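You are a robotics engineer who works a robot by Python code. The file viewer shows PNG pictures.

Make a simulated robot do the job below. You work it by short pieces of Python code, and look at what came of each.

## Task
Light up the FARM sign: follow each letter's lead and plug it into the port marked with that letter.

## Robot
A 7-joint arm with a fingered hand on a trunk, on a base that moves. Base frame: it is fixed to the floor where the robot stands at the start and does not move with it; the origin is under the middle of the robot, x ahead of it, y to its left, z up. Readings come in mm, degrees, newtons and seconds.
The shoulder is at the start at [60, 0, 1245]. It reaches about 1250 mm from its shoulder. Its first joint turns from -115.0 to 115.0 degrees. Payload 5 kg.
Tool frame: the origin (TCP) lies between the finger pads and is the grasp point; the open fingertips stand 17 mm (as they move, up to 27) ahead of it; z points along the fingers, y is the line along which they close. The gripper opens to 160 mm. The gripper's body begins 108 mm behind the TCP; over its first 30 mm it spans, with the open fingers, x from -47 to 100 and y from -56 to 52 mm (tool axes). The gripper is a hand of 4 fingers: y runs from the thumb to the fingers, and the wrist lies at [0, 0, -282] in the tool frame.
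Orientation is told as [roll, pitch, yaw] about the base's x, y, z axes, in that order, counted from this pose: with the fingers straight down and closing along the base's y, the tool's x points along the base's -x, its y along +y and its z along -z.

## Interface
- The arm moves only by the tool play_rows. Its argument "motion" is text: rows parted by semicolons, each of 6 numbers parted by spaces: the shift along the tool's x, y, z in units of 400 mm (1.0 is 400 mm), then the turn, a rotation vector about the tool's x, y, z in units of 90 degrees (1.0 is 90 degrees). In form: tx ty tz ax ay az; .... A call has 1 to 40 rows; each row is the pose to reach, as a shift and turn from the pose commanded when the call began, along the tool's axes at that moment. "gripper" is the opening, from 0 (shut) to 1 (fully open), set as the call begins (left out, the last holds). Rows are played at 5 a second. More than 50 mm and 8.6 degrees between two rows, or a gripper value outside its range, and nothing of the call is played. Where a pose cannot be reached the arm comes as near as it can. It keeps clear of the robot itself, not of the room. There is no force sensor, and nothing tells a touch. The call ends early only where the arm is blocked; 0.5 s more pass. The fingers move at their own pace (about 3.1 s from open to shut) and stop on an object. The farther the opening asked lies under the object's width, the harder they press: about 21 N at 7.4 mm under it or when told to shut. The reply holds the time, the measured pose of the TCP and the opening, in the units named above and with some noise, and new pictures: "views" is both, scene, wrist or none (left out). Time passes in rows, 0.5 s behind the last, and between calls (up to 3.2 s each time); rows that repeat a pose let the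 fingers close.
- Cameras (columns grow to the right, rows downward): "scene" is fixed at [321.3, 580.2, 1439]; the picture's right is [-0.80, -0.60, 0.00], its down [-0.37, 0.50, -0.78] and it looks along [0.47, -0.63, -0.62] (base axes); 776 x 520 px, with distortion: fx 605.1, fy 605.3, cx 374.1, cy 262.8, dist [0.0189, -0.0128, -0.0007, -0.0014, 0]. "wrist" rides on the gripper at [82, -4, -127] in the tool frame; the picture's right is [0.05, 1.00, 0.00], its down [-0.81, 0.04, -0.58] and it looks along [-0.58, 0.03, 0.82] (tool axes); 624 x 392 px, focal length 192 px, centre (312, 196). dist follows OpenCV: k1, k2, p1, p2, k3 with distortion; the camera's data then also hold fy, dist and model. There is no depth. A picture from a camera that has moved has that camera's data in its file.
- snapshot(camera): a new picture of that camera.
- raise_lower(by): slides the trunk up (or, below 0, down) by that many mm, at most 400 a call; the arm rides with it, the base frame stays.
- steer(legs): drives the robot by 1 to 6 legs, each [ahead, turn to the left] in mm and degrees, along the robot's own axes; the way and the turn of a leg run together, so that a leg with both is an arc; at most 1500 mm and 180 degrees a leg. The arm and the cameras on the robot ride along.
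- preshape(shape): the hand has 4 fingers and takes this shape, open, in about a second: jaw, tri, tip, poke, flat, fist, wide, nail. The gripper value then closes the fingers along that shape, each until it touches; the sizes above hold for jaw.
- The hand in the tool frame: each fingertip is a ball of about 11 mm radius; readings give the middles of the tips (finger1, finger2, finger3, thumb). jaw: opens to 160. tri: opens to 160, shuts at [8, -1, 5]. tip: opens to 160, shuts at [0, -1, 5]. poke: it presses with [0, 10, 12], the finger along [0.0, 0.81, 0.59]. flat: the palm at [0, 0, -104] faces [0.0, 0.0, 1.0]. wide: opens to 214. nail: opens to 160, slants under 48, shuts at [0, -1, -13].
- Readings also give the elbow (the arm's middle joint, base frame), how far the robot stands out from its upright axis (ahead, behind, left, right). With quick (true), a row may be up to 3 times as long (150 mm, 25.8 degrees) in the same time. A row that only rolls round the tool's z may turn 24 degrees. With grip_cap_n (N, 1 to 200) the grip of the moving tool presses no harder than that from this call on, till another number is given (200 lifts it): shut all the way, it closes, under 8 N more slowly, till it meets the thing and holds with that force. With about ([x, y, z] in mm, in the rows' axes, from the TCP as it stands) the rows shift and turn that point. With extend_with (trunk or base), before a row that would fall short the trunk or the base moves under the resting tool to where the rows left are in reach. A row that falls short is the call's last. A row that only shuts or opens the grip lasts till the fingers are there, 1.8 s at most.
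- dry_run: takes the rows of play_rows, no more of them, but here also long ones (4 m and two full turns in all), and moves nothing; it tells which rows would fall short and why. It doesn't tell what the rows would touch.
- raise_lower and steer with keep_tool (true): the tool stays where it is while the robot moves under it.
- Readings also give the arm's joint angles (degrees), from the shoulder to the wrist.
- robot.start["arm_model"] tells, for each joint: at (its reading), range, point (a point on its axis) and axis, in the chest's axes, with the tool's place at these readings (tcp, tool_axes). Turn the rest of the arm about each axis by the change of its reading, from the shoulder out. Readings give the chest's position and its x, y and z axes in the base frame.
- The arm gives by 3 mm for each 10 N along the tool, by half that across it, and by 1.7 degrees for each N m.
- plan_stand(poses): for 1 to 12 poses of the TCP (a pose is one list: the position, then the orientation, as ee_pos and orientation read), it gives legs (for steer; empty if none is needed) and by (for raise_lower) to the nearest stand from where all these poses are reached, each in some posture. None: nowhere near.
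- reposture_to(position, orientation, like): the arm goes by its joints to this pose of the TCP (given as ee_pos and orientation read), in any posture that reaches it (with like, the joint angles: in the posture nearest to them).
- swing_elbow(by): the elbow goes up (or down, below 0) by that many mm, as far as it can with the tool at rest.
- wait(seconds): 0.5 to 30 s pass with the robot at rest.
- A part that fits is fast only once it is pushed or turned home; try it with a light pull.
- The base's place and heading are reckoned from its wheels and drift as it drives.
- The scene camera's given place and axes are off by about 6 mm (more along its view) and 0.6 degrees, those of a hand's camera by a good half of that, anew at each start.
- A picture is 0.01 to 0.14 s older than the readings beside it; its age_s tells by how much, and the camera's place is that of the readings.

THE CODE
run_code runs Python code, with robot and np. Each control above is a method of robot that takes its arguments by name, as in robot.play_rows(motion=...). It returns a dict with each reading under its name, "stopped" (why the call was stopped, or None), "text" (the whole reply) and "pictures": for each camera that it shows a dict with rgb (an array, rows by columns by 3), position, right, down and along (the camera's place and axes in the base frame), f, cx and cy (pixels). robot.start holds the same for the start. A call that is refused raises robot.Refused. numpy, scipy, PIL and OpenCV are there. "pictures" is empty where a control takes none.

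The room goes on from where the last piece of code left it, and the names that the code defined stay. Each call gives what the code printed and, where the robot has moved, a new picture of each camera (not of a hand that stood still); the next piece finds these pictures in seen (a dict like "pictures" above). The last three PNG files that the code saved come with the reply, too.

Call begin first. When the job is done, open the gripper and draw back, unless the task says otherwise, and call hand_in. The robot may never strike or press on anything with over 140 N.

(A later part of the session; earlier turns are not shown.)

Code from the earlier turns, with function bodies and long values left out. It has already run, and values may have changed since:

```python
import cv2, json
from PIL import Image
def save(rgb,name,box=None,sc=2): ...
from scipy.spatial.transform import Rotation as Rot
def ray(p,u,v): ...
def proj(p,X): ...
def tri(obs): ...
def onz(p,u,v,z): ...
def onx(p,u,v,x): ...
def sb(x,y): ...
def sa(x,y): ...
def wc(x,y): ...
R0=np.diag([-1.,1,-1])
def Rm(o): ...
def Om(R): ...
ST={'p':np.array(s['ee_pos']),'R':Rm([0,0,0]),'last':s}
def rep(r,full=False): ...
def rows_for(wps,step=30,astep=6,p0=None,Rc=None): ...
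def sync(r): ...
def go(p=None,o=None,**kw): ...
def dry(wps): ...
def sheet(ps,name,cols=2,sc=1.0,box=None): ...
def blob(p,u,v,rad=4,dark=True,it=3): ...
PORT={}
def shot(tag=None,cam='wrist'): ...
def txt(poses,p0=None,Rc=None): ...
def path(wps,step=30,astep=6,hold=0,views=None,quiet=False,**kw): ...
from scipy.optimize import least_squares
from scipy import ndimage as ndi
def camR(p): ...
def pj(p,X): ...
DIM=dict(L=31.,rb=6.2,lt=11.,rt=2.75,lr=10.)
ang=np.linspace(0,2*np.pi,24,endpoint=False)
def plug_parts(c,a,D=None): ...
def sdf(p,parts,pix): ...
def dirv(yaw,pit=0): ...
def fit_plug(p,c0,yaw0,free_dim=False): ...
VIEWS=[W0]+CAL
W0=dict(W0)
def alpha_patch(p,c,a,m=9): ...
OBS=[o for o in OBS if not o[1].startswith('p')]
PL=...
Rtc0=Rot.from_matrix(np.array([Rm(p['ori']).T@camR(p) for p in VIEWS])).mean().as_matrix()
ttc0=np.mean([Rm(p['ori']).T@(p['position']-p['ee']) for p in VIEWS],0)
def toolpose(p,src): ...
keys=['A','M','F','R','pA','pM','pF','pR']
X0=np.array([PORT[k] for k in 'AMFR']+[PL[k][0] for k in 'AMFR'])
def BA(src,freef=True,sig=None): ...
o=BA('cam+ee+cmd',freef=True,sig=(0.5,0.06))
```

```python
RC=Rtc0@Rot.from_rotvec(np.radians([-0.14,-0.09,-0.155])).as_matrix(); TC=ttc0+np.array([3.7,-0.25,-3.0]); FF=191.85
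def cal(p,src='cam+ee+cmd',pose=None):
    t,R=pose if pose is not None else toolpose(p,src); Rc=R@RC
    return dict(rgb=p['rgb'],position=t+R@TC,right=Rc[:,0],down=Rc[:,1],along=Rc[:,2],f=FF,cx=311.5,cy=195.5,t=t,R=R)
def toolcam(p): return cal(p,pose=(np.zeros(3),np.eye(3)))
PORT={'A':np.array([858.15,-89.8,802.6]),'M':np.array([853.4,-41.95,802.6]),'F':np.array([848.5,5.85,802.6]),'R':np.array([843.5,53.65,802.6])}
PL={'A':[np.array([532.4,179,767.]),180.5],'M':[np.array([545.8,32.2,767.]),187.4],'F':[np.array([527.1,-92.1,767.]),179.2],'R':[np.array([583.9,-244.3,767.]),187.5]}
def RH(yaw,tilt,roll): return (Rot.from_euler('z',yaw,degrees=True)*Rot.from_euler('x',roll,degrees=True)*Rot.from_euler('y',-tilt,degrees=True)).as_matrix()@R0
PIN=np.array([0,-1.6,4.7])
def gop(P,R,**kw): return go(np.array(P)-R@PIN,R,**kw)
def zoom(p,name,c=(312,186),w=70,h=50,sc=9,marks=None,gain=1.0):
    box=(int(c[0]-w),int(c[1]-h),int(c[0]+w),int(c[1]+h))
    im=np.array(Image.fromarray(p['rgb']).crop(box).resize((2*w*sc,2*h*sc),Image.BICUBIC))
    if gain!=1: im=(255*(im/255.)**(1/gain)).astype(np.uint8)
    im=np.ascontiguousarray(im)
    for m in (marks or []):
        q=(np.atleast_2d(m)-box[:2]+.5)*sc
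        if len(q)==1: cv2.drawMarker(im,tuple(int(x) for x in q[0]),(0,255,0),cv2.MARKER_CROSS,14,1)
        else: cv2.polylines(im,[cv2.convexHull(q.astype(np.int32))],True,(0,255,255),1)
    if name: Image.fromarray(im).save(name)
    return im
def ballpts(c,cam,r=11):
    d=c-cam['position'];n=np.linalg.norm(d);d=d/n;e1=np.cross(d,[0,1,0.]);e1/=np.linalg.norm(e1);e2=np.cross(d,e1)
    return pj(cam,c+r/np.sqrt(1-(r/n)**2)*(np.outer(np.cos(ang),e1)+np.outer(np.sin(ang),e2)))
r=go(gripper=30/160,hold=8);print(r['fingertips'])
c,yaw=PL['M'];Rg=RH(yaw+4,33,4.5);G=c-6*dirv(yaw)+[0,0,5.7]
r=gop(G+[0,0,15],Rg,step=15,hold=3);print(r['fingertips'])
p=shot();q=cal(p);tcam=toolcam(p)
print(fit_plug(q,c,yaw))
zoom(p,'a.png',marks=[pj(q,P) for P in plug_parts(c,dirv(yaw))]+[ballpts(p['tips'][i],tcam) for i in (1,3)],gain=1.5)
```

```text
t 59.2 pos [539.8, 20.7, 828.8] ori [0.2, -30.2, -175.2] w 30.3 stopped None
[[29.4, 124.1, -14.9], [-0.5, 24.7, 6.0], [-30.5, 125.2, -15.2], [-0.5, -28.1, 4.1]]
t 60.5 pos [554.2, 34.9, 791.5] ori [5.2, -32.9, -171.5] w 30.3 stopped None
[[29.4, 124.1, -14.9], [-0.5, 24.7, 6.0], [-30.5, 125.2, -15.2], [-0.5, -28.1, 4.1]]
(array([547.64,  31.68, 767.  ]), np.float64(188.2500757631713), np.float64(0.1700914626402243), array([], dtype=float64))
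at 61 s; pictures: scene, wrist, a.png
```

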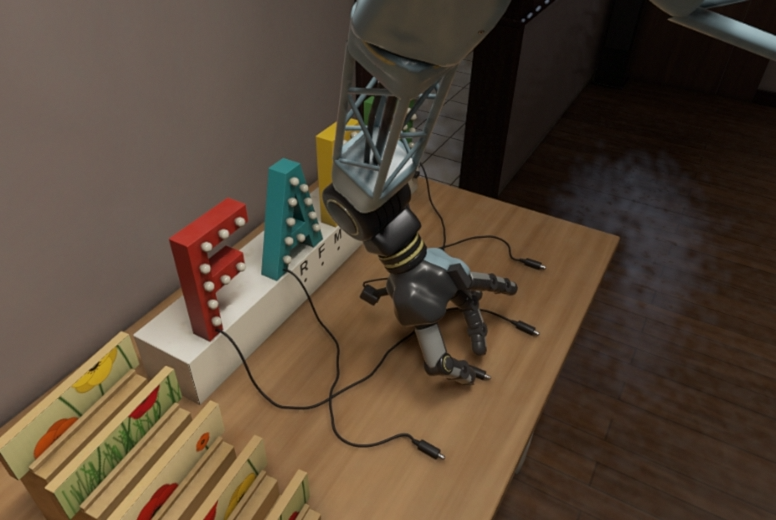

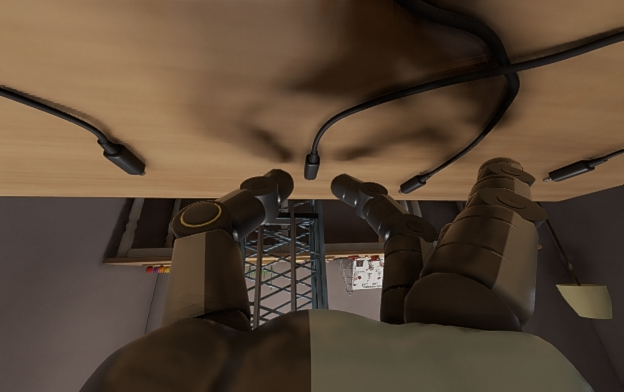

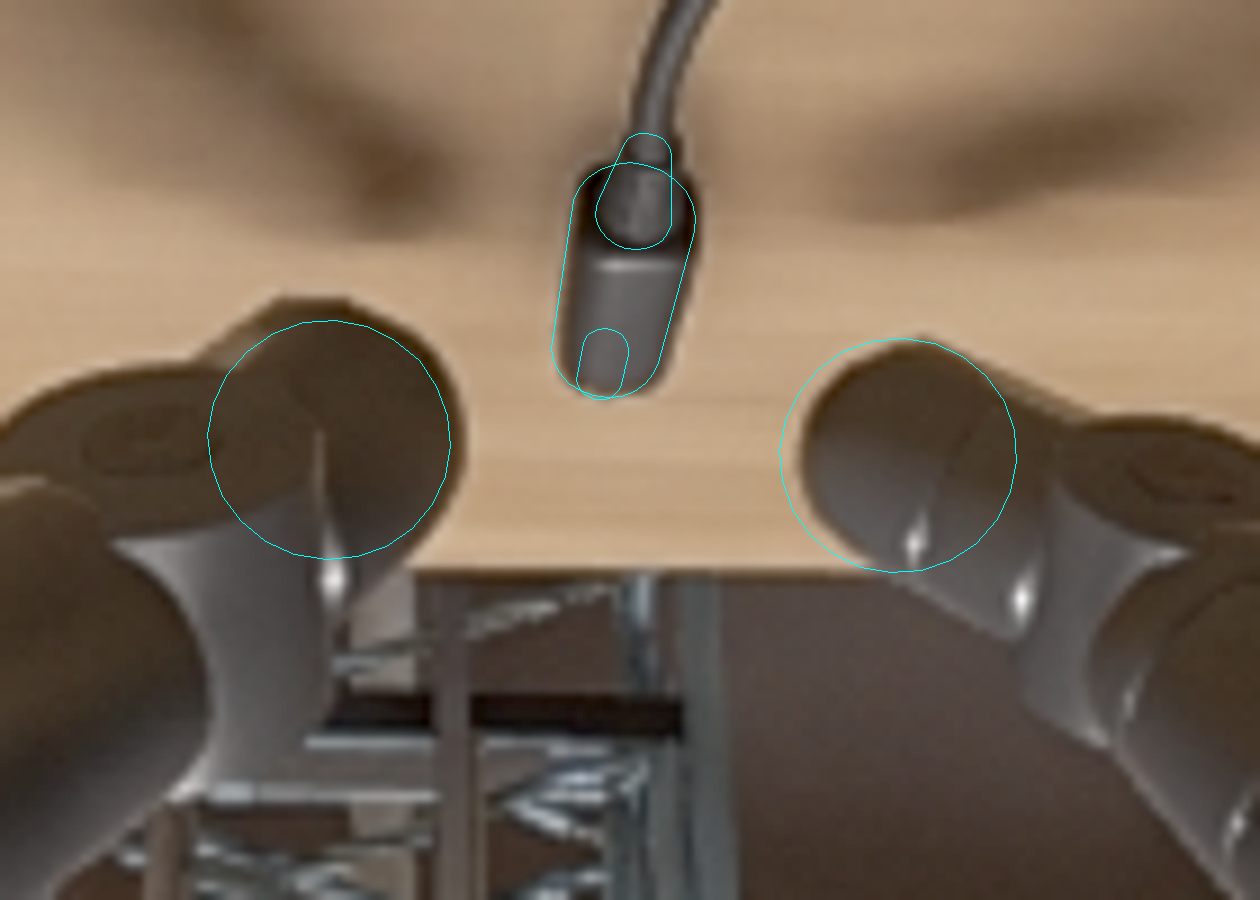

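```python
PIN=np.array([0,0.0,4.7])
Rg=RH(yaw+4,32,2.5)
def track(p0,p1,box):
    g0=cv2.cvtColor(p0['rgb'],cv2.COLOR_RGB2GRAY).astype(np.float32);g1=cv2.cvtColor(p1['rgb'],cv2.COLOR_RGB2GRAY).astype(np.float32)
    x0,y0,x1,y1=box;T=g0[y0:y1,x0:x1];m=12
    S=g1[max(0,y0-m):y1+m,max(0,x0-m):x1+m];ox,oy=max(0,x0-m),max(0,y0-m)
    _,_,_,l=cv2.minMaxLoc(cv2.matchTemplate(S,T,cv2.TM_CCOEFF_NORMED))
    Wm=np.array([[1,0,ox+l[0]],[0,1,oy+l[1]]],np.float32)
    try: _,Wm=cv2.findTransformECC(T,g1,Wm,cv2.MOTION_TRANSLATION,(3,50,1e-5),None,3)
    except Exception as e: pass
    return Wm[:,2]-[x0,y0]
prev=None;D=[]
for dz in (8,5,3,1.5,0,-1.5):
    r=gop(G+[0,0,dz],Rg,step=5,hold=2,quiet=True);p=shot();D.append(p)
    uv=pj(cal(p,'cmd'),c)[0].astype(int)
    if prev is not None:
        print(dz,r['ee_pos'],track(prev,p,(pu[0]-10,pu[1]-16,pu[0]+10,pu[1]+14)),'exp',pj(cal(p,'cmd'),c)[0]-pj(cal(prev,'cmd'),c)[0],'thumb',track(prev,p,(262,168,296,200)),'f2',track(prev,p,(328,170,360,200)),r['fingertips'][3])
    prev=p;pu=uv
q=cal(p);zoom(p,'a.png',marks=[pj(q,P) for P in plug_parts(c,dirv(yaw))],gain=1.5)
```

```text
5 [553.4, 35.6, 781.6] [-0.16  3.07] exp [0.04 2.99] thumb [-0.04 -0.09] f2 [0.29 0.13] [-0.5, -28.1, 4.1]
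3 [554.0, 35.9, 780.7] [0.32 0.69] exp [0.03 2.01] thumb [0.26 0.07] f2 [0.07 0.05] [-0.5, -28.1, 4.1]
1.5 [554.0, 36.2, 780.5] [0.34 0.23] exp [0.02 1.52] thumb [0.33 0.06] f2 [0.04 0.02] [-0.5, -28.1, 4.1]
0 [553.0, 35.9, 779.5] [-0.04  0.34] exp [0.02 1.53] thumb [0.08 0.11] f2 [0.08 0.03] [-0.1, -26.8, 4.6]
-1.5 [553.1, 36.2, 779.3] [0.4  0.24] exp [0.02 1.54] thumb [ 0.43 -0.  ] f2 [ 0.05 -0.03] [-0.1, -26.8, 4.6]
at 65 s; pictures: scene, wrist, a.png
```

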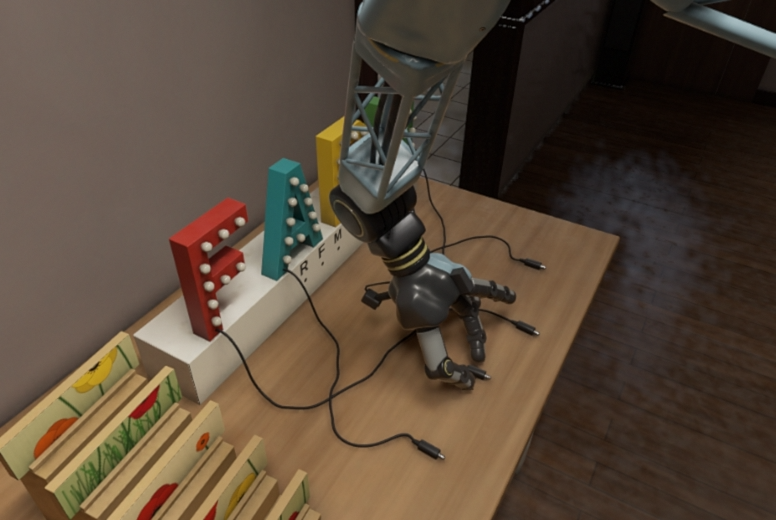

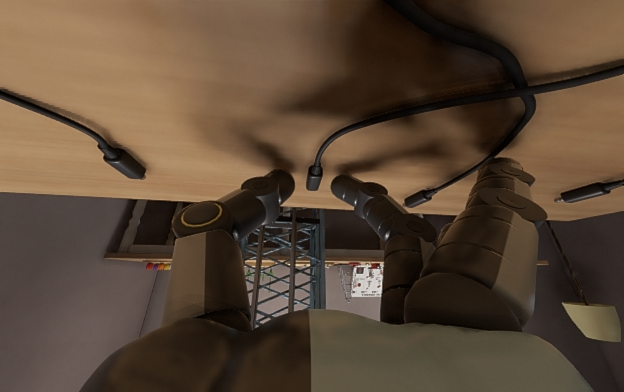

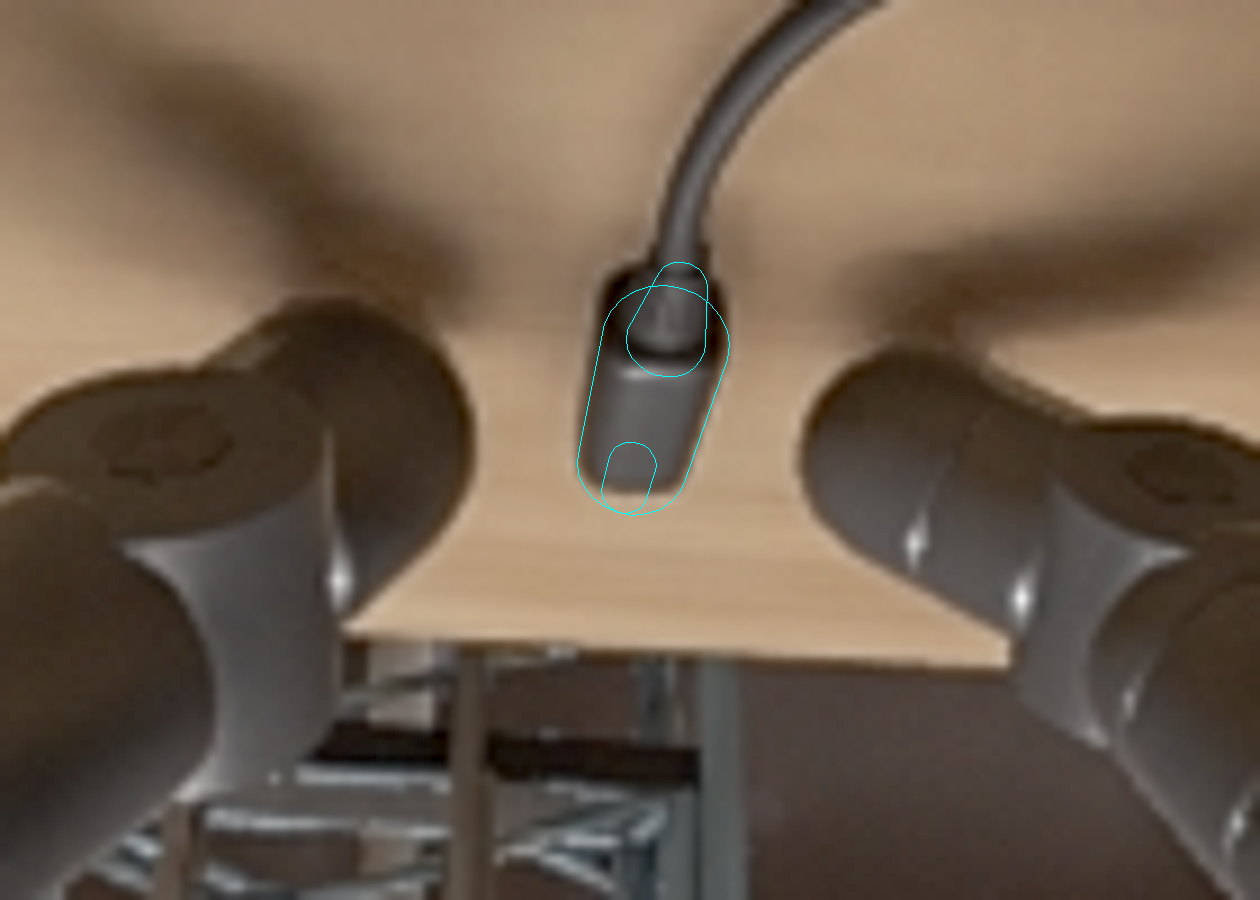

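```python
r=gop(G+[0,0,6],Rg,step=5,hold=2);p=shot()
ims=[]
for pp,cc in [(D[-1],(125,160)),(D[-1],(585,192)),(D[-1],(420,198)),(VIEWS[13],(245,72)),(VIEWS[13],(245,173)),(VIEWS[16],(303,123)),(VIEWS[9],(324,158)),(VIEWS[9],(188,130)),(VIEWS[14],(106,22)),(VIEWS[10],(553,146)),(VIEWS[10],(280,122)),(VIEWS[12],(314,70))]:
    ims.append(zoom(pp,None,cc,w=35,h=28,sc=6,gain=1.8))
sheet(ims,'a.png',cols=3)
```

```text
t 66.1 pos [555.4, 35.3, 783.0] ori [3.0, -31.9, -170.2] w 30.4 stopped None
at 66 s; pictures: scene, wrist, a.png
```

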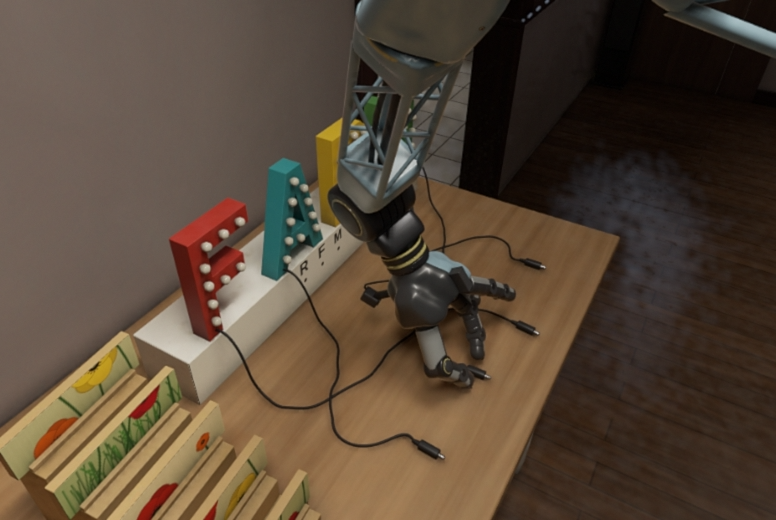

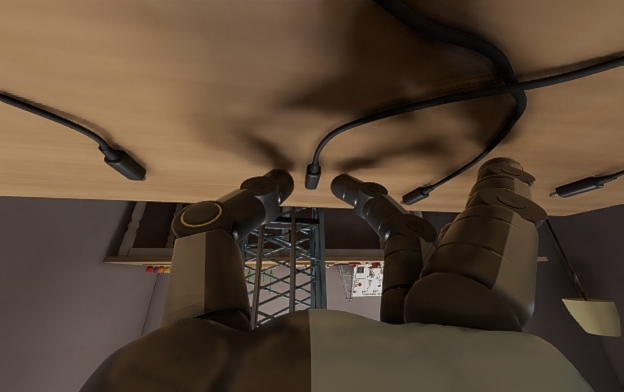

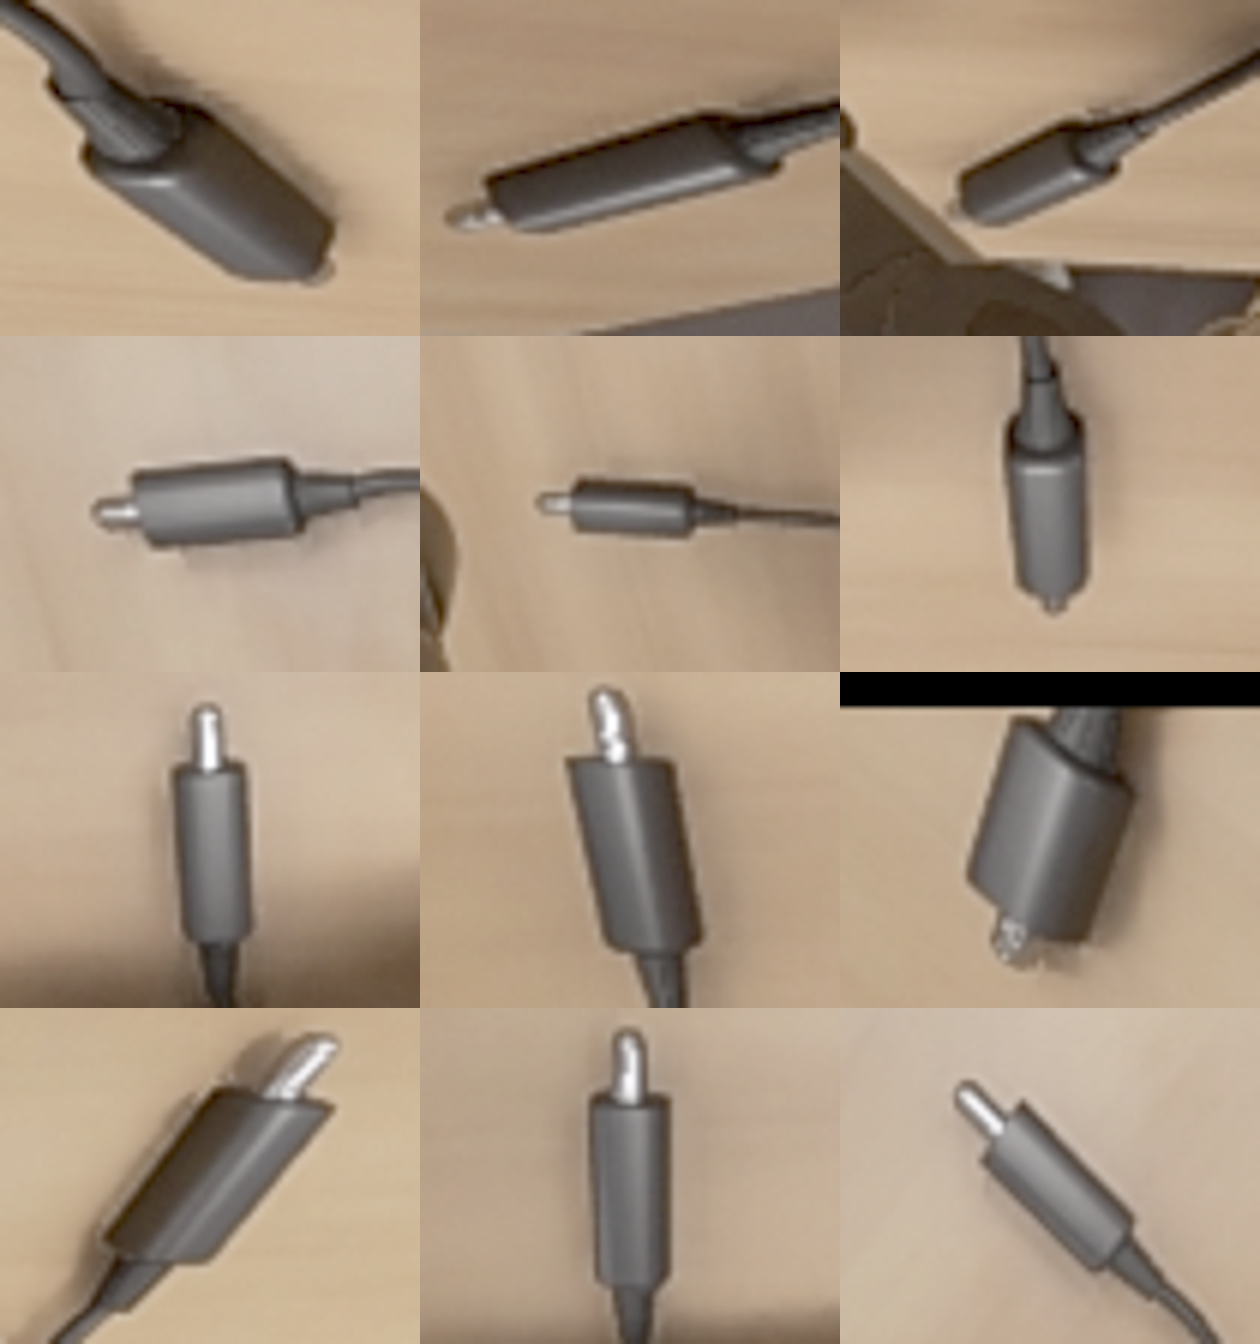

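```python
r=gop(G+[0,0,3.5],Rg,step=5,hold=1)
r=go(gripper=0,grip_cap_n=10,hold=10);print(r['fingertips']);p1=shot()
r=gop(G+[0,0,16],Rg,step=4,hold=2);print(r['fingertips']);p2=shot()
r=robot.wait(seconds=3);rep(r);ST['last']=r;p3=shot()
sheet([zoom(x,None,w=50,h=35,sc=7,gain=1.6) for x in (p,p1,p2,p3)],'a.png')
```

```text
t 66.6 pos [553.7, 34.4, 781.8] ori [2.9, -32.0, -170.2] w 30.5 stopped None
t 70.4 pos [553.8, 34.3, 781.6] ori [3.0, -32.0, -170.3] w 2.9 stopped None
[[29.9, 105.0, -1.1], [0.1, 11.8, 5.8], [-29.8, 105.4, -0.9], [0.3, -12.0, 3.9]]
t 72.1 pos [554.5, 34.3, 792.0] ori [3.0, -32.0, -170.3] w 0.0 stopped None
[[30.9, 94.4, 5.5], [-0.3, 8.1, 4.6], [-29.3, 94.3, 4.5], [0.2, -11.1, 2.9]]
t 75.1 pos [554.5, 34.4, 791.9] ori [3.0, -32.0, -170.3] w 0.0 stopped None
at 75 s; pictures: scene, wrist, a.png
```

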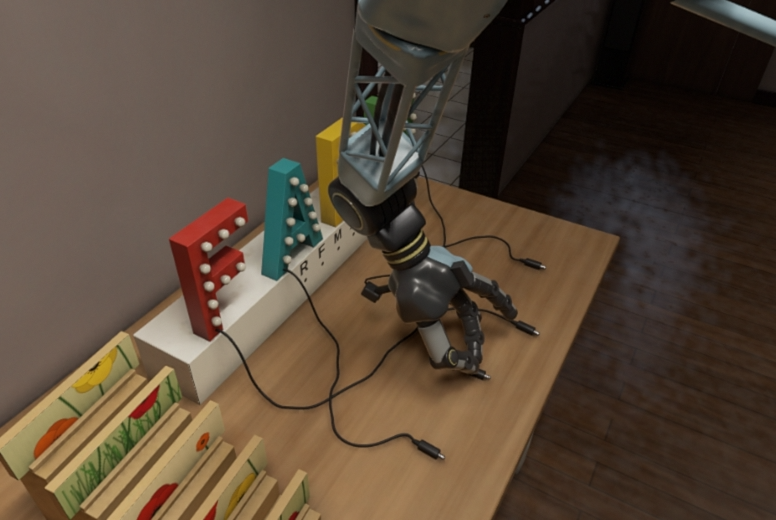

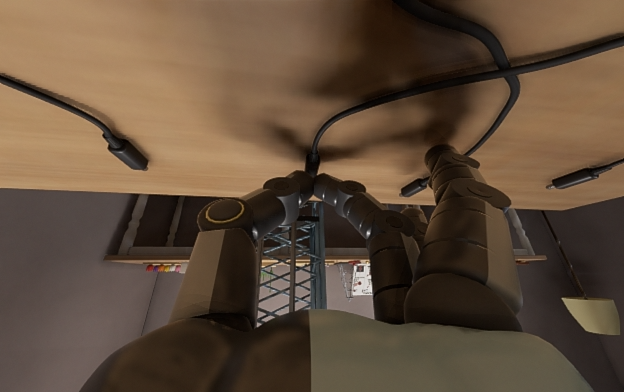

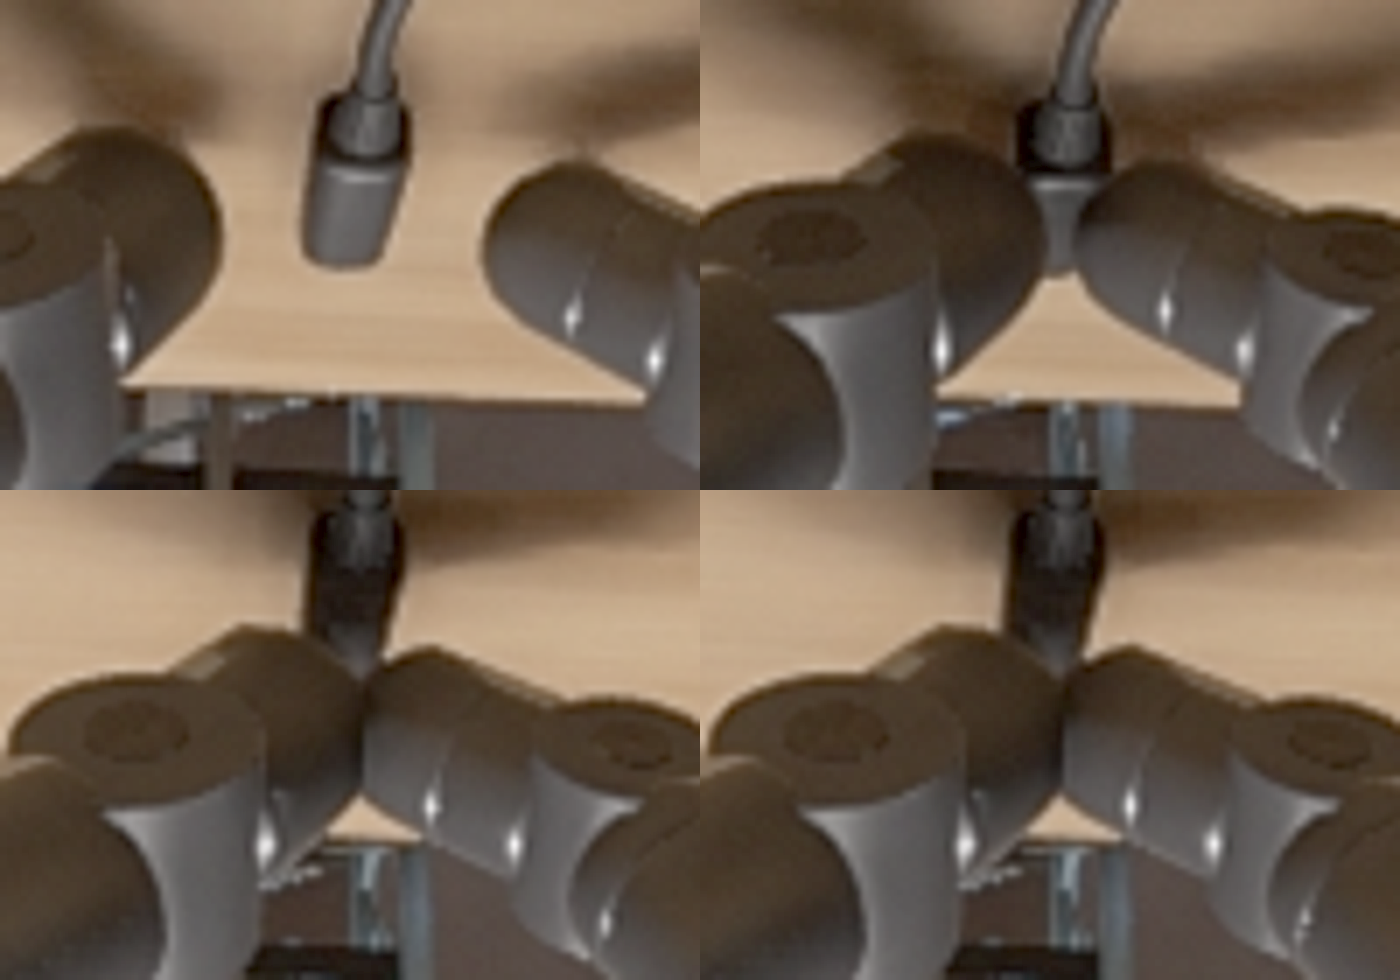

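```python
r=gop(G+[0,0,60],Rg,step=10)
r=robot.preshape(shape='nail');ST['last']=r
Z=[]
for w in (30,21,11,4,0):
    r=go(gripper=w/160,hold=10,grip_cap_n=200,quiet=True);print(w,r['grip_width'],r['fingertips']);Z.append(shot())
sheet([zoom(x,None,c=(312,200),w=50,h=35,sc=7,gain=1.8) for x in Z],'a.png')
```

```text
t 76.6 pos [553.8, 35.4, 836.1] ori [2.9, -31.9, -170.3] w 0.0 stopped None
30 31.3 [[30.1, 125.6, -14.6], [-0.5, 25.9, -11.4], [-30.5, 122.8, -14.2], [-0.1, -28.1, -14.0]]
21 20.3 [[30.2, 123.8, -13.2], [-0.2, 20.7, -12.0], [-30.4, 115.7, -6.9], [0.0, -23.3, -13.8]]
11 10.6 [[30.4, 124.9, -14.3], [-0.3, 15.8, -12.5], [-29.9, 125.0, -14.3], [-0.6, -17.4, -14.3]]
4 4.2 [[30.4, 124.9, -14.3], [0.8, 11.6, -12.1], [-29.9, 125.0, -14.3], [0.4, -15.0, -14.4]]
0 0.0 [[29.6, 95.1, 3.6], [0.2, 6.9, -12.6], [-30.2, 94.6, 4.2], [-0.2, -10.0, -15.2]]
at 94 s; pictures: scene, wrist, a.png
```

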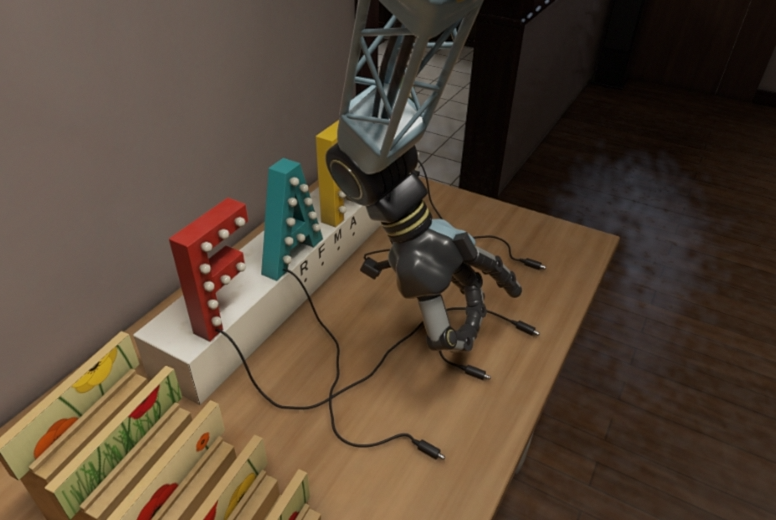

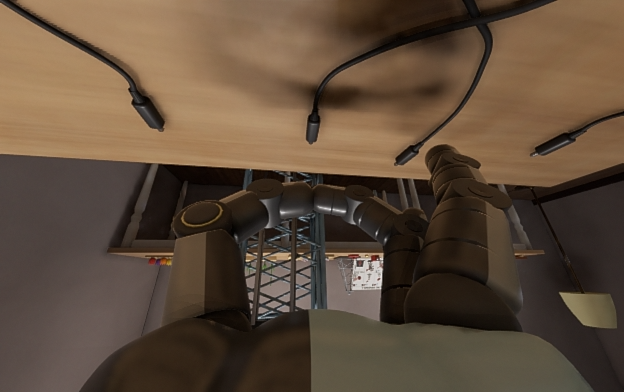

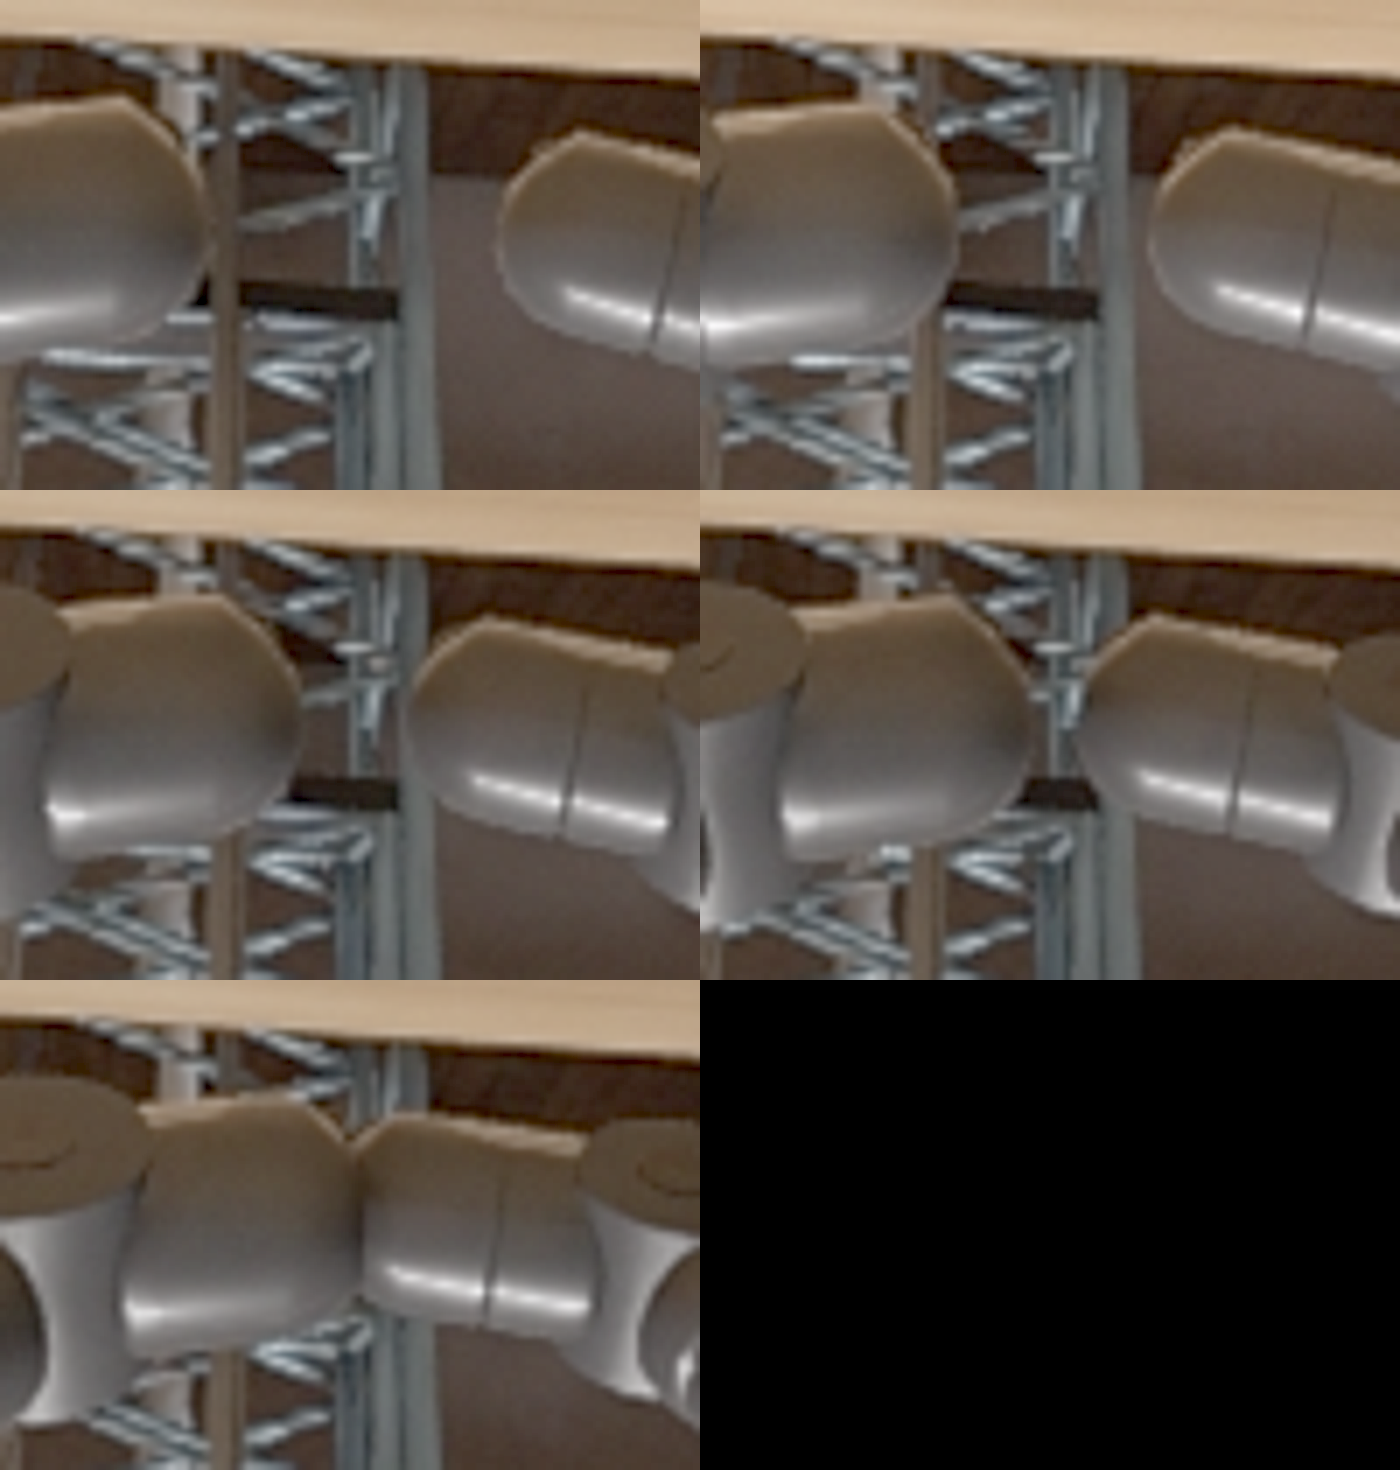

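```python
r=go(gripper=22/160,hold=3)
FY=5.85;NA=dirv(FY);SA=dirv(FY+90);FO=np.mean(list(PORT.values()),0);UP=np.array([0,0,1.])
def F2B(d,s_,h): return FO+d*NA+s_*SA+h*UP
def B2F(X): return (np.asarray(X)-FO)@np.stack([NA,SA,UP],1)
CV=[cal(p) for p in VIEWS]
# points: base top edge, letter corners, bulbs
v5=lambda x,y:(x/2.5-.5,y/2.5-.5); v7=lambda x,y:(162+x/5-.5,96+y/5-.5)
for nm,a,b in [('bulbR1',v5(726,587),v7(656,778)),('bulbR2',v5(722,640),v7(645,943)),('bulbA',v5(858,604),v7(1034,842))]:
    X,e=tri([(CV[5],*a),(CV[7],*b)]);print(nm,B2F(X),e)
def onface(q,u,v,d=0):
    o,dd=ray(q,u,v);return o+dd*((FO+d*NA-o)@NA)/(dd@NA)
print('top',B2F(onface(CV[7],*v7(820,632))),'bottom',B2F(onface(CV[7],*v7(820,318))))
ztop=onface(CV[7],*v7(820,632))[2]
print('letter foot',B2F(onz(CV[7],*v7(670,646),ztop)),B2F(onz(CV[7],*v7(960,651),ztop)))
def rect(q,d,sc=3):
    ss,hh=np.meshgrid(np.arange(300,-200,-1/sc),np.arange(160,-50,-1/sc))
    X=FO+d*NA+ss[...,None]*SA+hh[...,None]*UP
    uv=pj(q,X.reshape(-1,3)).reshape(*ss.shape,2).astype(np.float32)
    im=cv2.remap(q['rgb'],uv[...,0],uv[...,1],cv2.INTER_CUBIC)
    for s_ in range(300,-200,-50):
        x=int((300-s_)*sc);cv2.line(im,(x,0),(x,im.shape[0]),(255,255,0),1);cv2.putText(im,str(s_),(x+2,15),0,.5,(255,255,255))
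    for h in range(150,-50,-50):
        y=int((160-h)*sc);cv2.line(im,(0,y),(im.shape[1],y),(255,255,0),1);cv2.putText(im,str(h),(2,y-2),0,.5,(255,255,255))
    return im
sheet([rect(CV[5],10),rect(CV[4],10)],'a.png',cols=1)
```

```text
t 95.6 pos [554.9, 36.5, 838.1] ori [3.1, -32.0, -170.3] w 21.2 stopped None
bulbR1 [ -2.1  -35.73  73.41] [0.53 0.53]
bulbR2 [ -6.56 -34.85 103.89] [0.38 0.38]
bulbA [-10.39  37.38  84.86] [0.44 0.44]
top [-0.   -1.82 41.57] bottom [  0.    -1.74 -40.44]
letter foot [ 12.51 -36.35  41.57] [13.72 30.11 41.57]
at 96 s; pictures: scene, wrist, a.png
```

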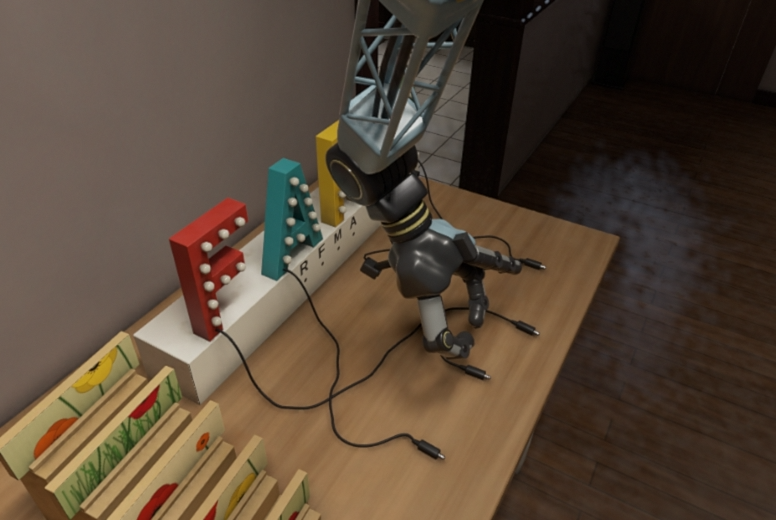

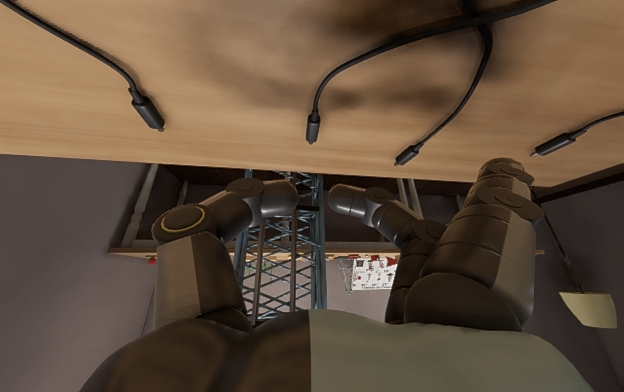

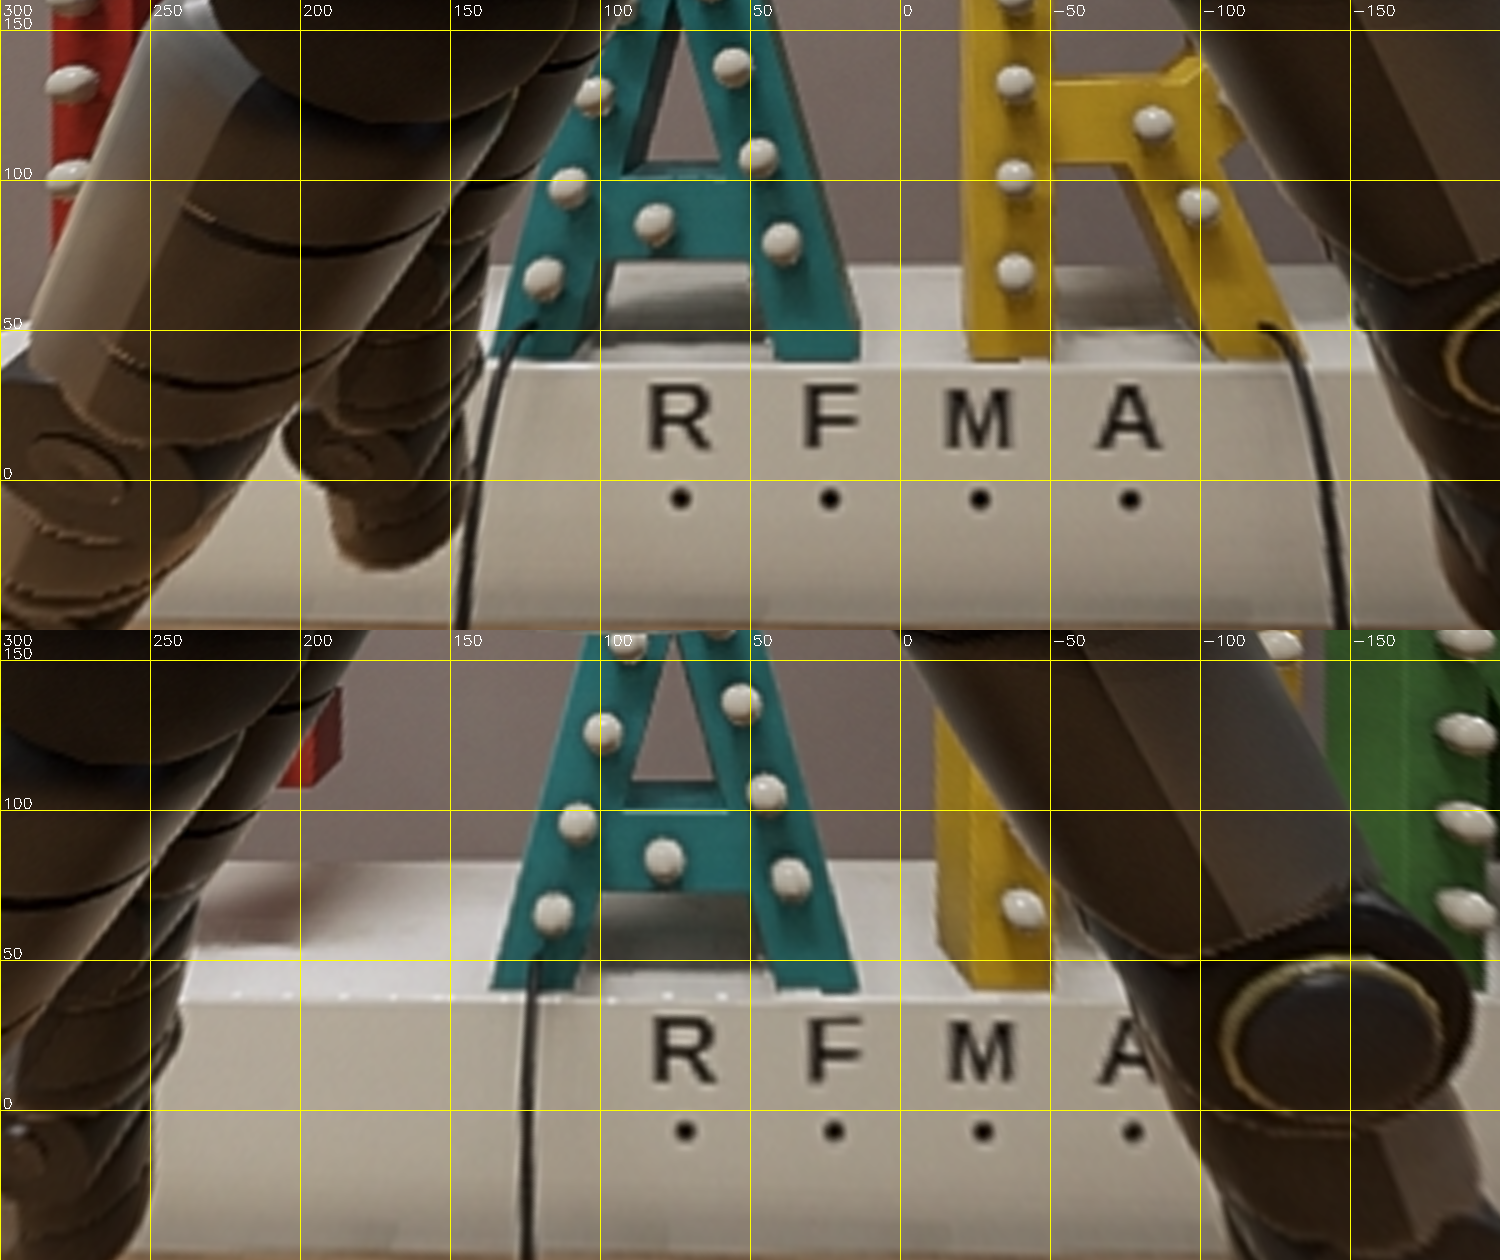

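```python
PIN=np.array([0,0.0,-13.3])
def descend(G,Rg,c,dzs,verbose=True):
    prev=None;out=[]
    for dz in dzs:
        r=gop(G+[0,0,dz],Rg,step=5,hold=1,quiet=True);p=shot();out.append(p)
        uv=pj(cal(p,'cmd'),c)[0].astype(int)
        if prev is not None:
            tr=track(prev,p,(pu[0]-9,pu[1]-22,pu[0]+9,pu[1]+8));ex=pj(cal(p,'cmd'),c)[0]-pj(cal(prev,'cmd'),c)[0]
            if verbose: print(dz,r['ee_pos'],tr,'exp',ex)
            if tr[1]<0.55*ex[1]: print('contact at',dz);break
        prev=p;pu=uv
    return dz,out
c,yaw=PL['M'];Rg=RH(yaw,30,8);G=c-10*dirv(yaw)+[0,0,6]
r=gop(G+[0,0,20],Rg,step=15,hold=2);p=shot();q=cal(p);print(fit_plug(q,c,yaw))
dz,D=descend(G,Rg,c,[10,8,6.5,5,3.5,2,0.5,-1])
p=D[-1];q=cal(p);zoom(p,'a.png',c=(312,192),marks=[pj(q,P) for P in plug_parts(c,dirv(yaw))],gain=1.6)
```

```text
t 97.0 pos [549.7, 33.6, 781.4] ori [9.3, -29.9, -177.5] w 21.2 stopped None
(array([546.34,  31.33, 767.  ]), np.float64(188.53049931398897), np.float64(0.1781112902572132), array([], dtype=float64))
8 [549.2, 32.6, 769.4] [-0.43  1.07] exp [0.25 2.12]
contact at 8
at 98 s; pictures: scene, wrist, a.png
```

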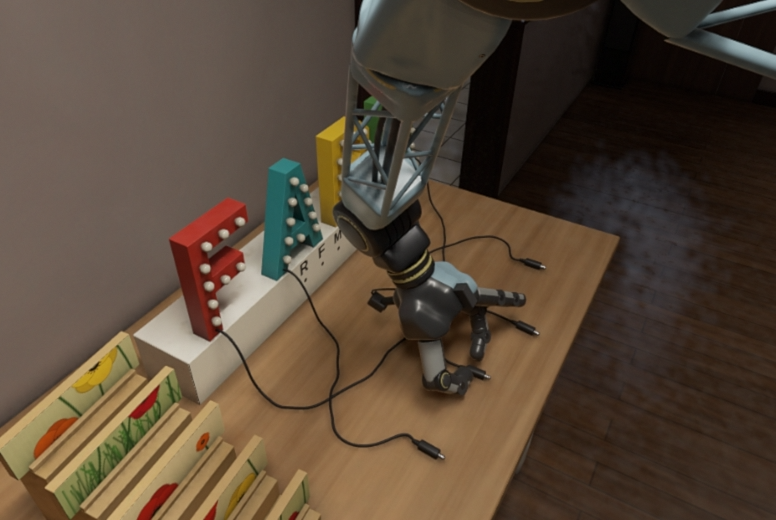

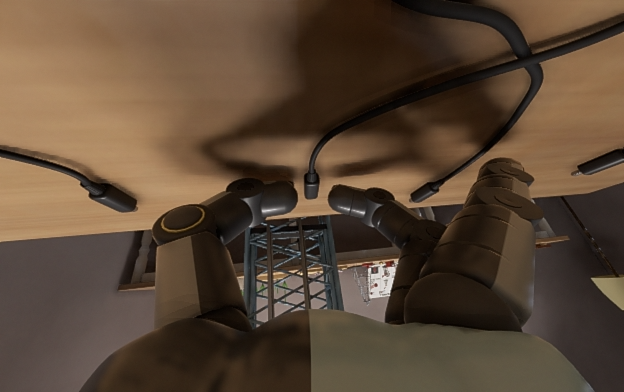

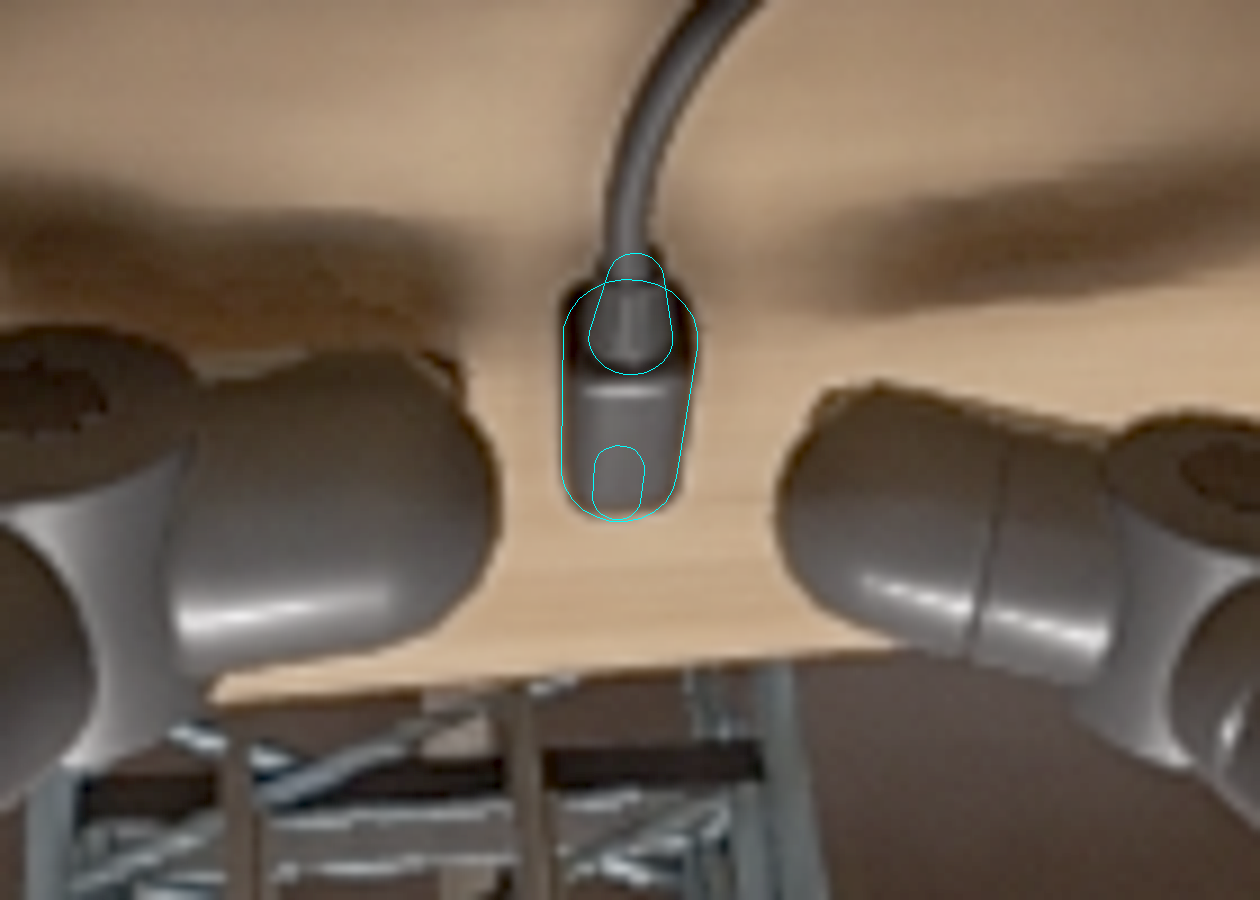

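```python
def multi(p0,p1):
    out=[]
    for nm,b in [('plug',(304,165,320,196)),('Aplug',(85,178,140,215)),('Rplug',(575,148,610,180)),('cable',(320,110,380,150)),('trunk',(255,235,335,290)),('thumb',(235,175,300,222)),('f2',(326,180,392,222)),('f1',(480,152,530,200))]:
        out.append('%s %s'%(nm,np.round(track(p0,p1,b),1)))
    print(' '.join(out))
multi(D[0],D[1]);prev=D[1]
for dz in (6.5,5):
    r=gop(G+[0,0,dz],Rg,step=5,hold=1);p=shot();multi(prev,p);prev=p;D.append(p);print(r['fingertips'])
zoom(p,'a.png',c=(370,180),w=200,h=80,sc=4,gain=1.8)
ps=shot(cam='scene');zoom(ps,'b.png',c=(455,330),w=100,h=80,sc=7,gain=1.6)
```

```text
plug [-0.3  0.9] Aplug [-2.1  1.2] Rplug [1.3 0.9] cable [-1.5  1.9] trunk [-0.2  0.5] thumb [0.1 0.3] f2 [0.1 0.1] f1 [0.2 0.2]
t 98.8 pos [549.3, 33.2, 768.3] ori [9.3, -29.9, -177.5] w 21.2 stopped None
plug [0.5 1.7] Aplug [-0.3  2. ] Rplug [1.1 1.4] cable [0.7 2.2] trunk [0.1 0.3] thumb [0.1 0.4] f2 [0.1 0.2] f1 [0.5 0.3]
[[29.2, 125.7, -15.7], [0.2, 21.6, -11.7], [-29.9, 125.7, -14.8], [0.0, -23.3, -12.8]]
t 99.3 pos [547.8, 31.7, 766.1] ori [9.3, -29.9, -177.4] w 21.2 stopped None
plug [-0.   1.9] Aplug [-2.3  2.3] Rplug [2.1 1.4] cable [-0.9  3. ] trunk [-0.1  0.5] thumb [0.  0.5] f2 [0.2 0.3] f1 [0.8 0.5]
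[[29.2, 125.7, -15.7], [0.2, 21.6, -11.7], [-29.9, 125.7, -14.8], [0.0, -23.3, -12.8]]
at 99 s; pictures: scene, wrist, a.png, b.png
```

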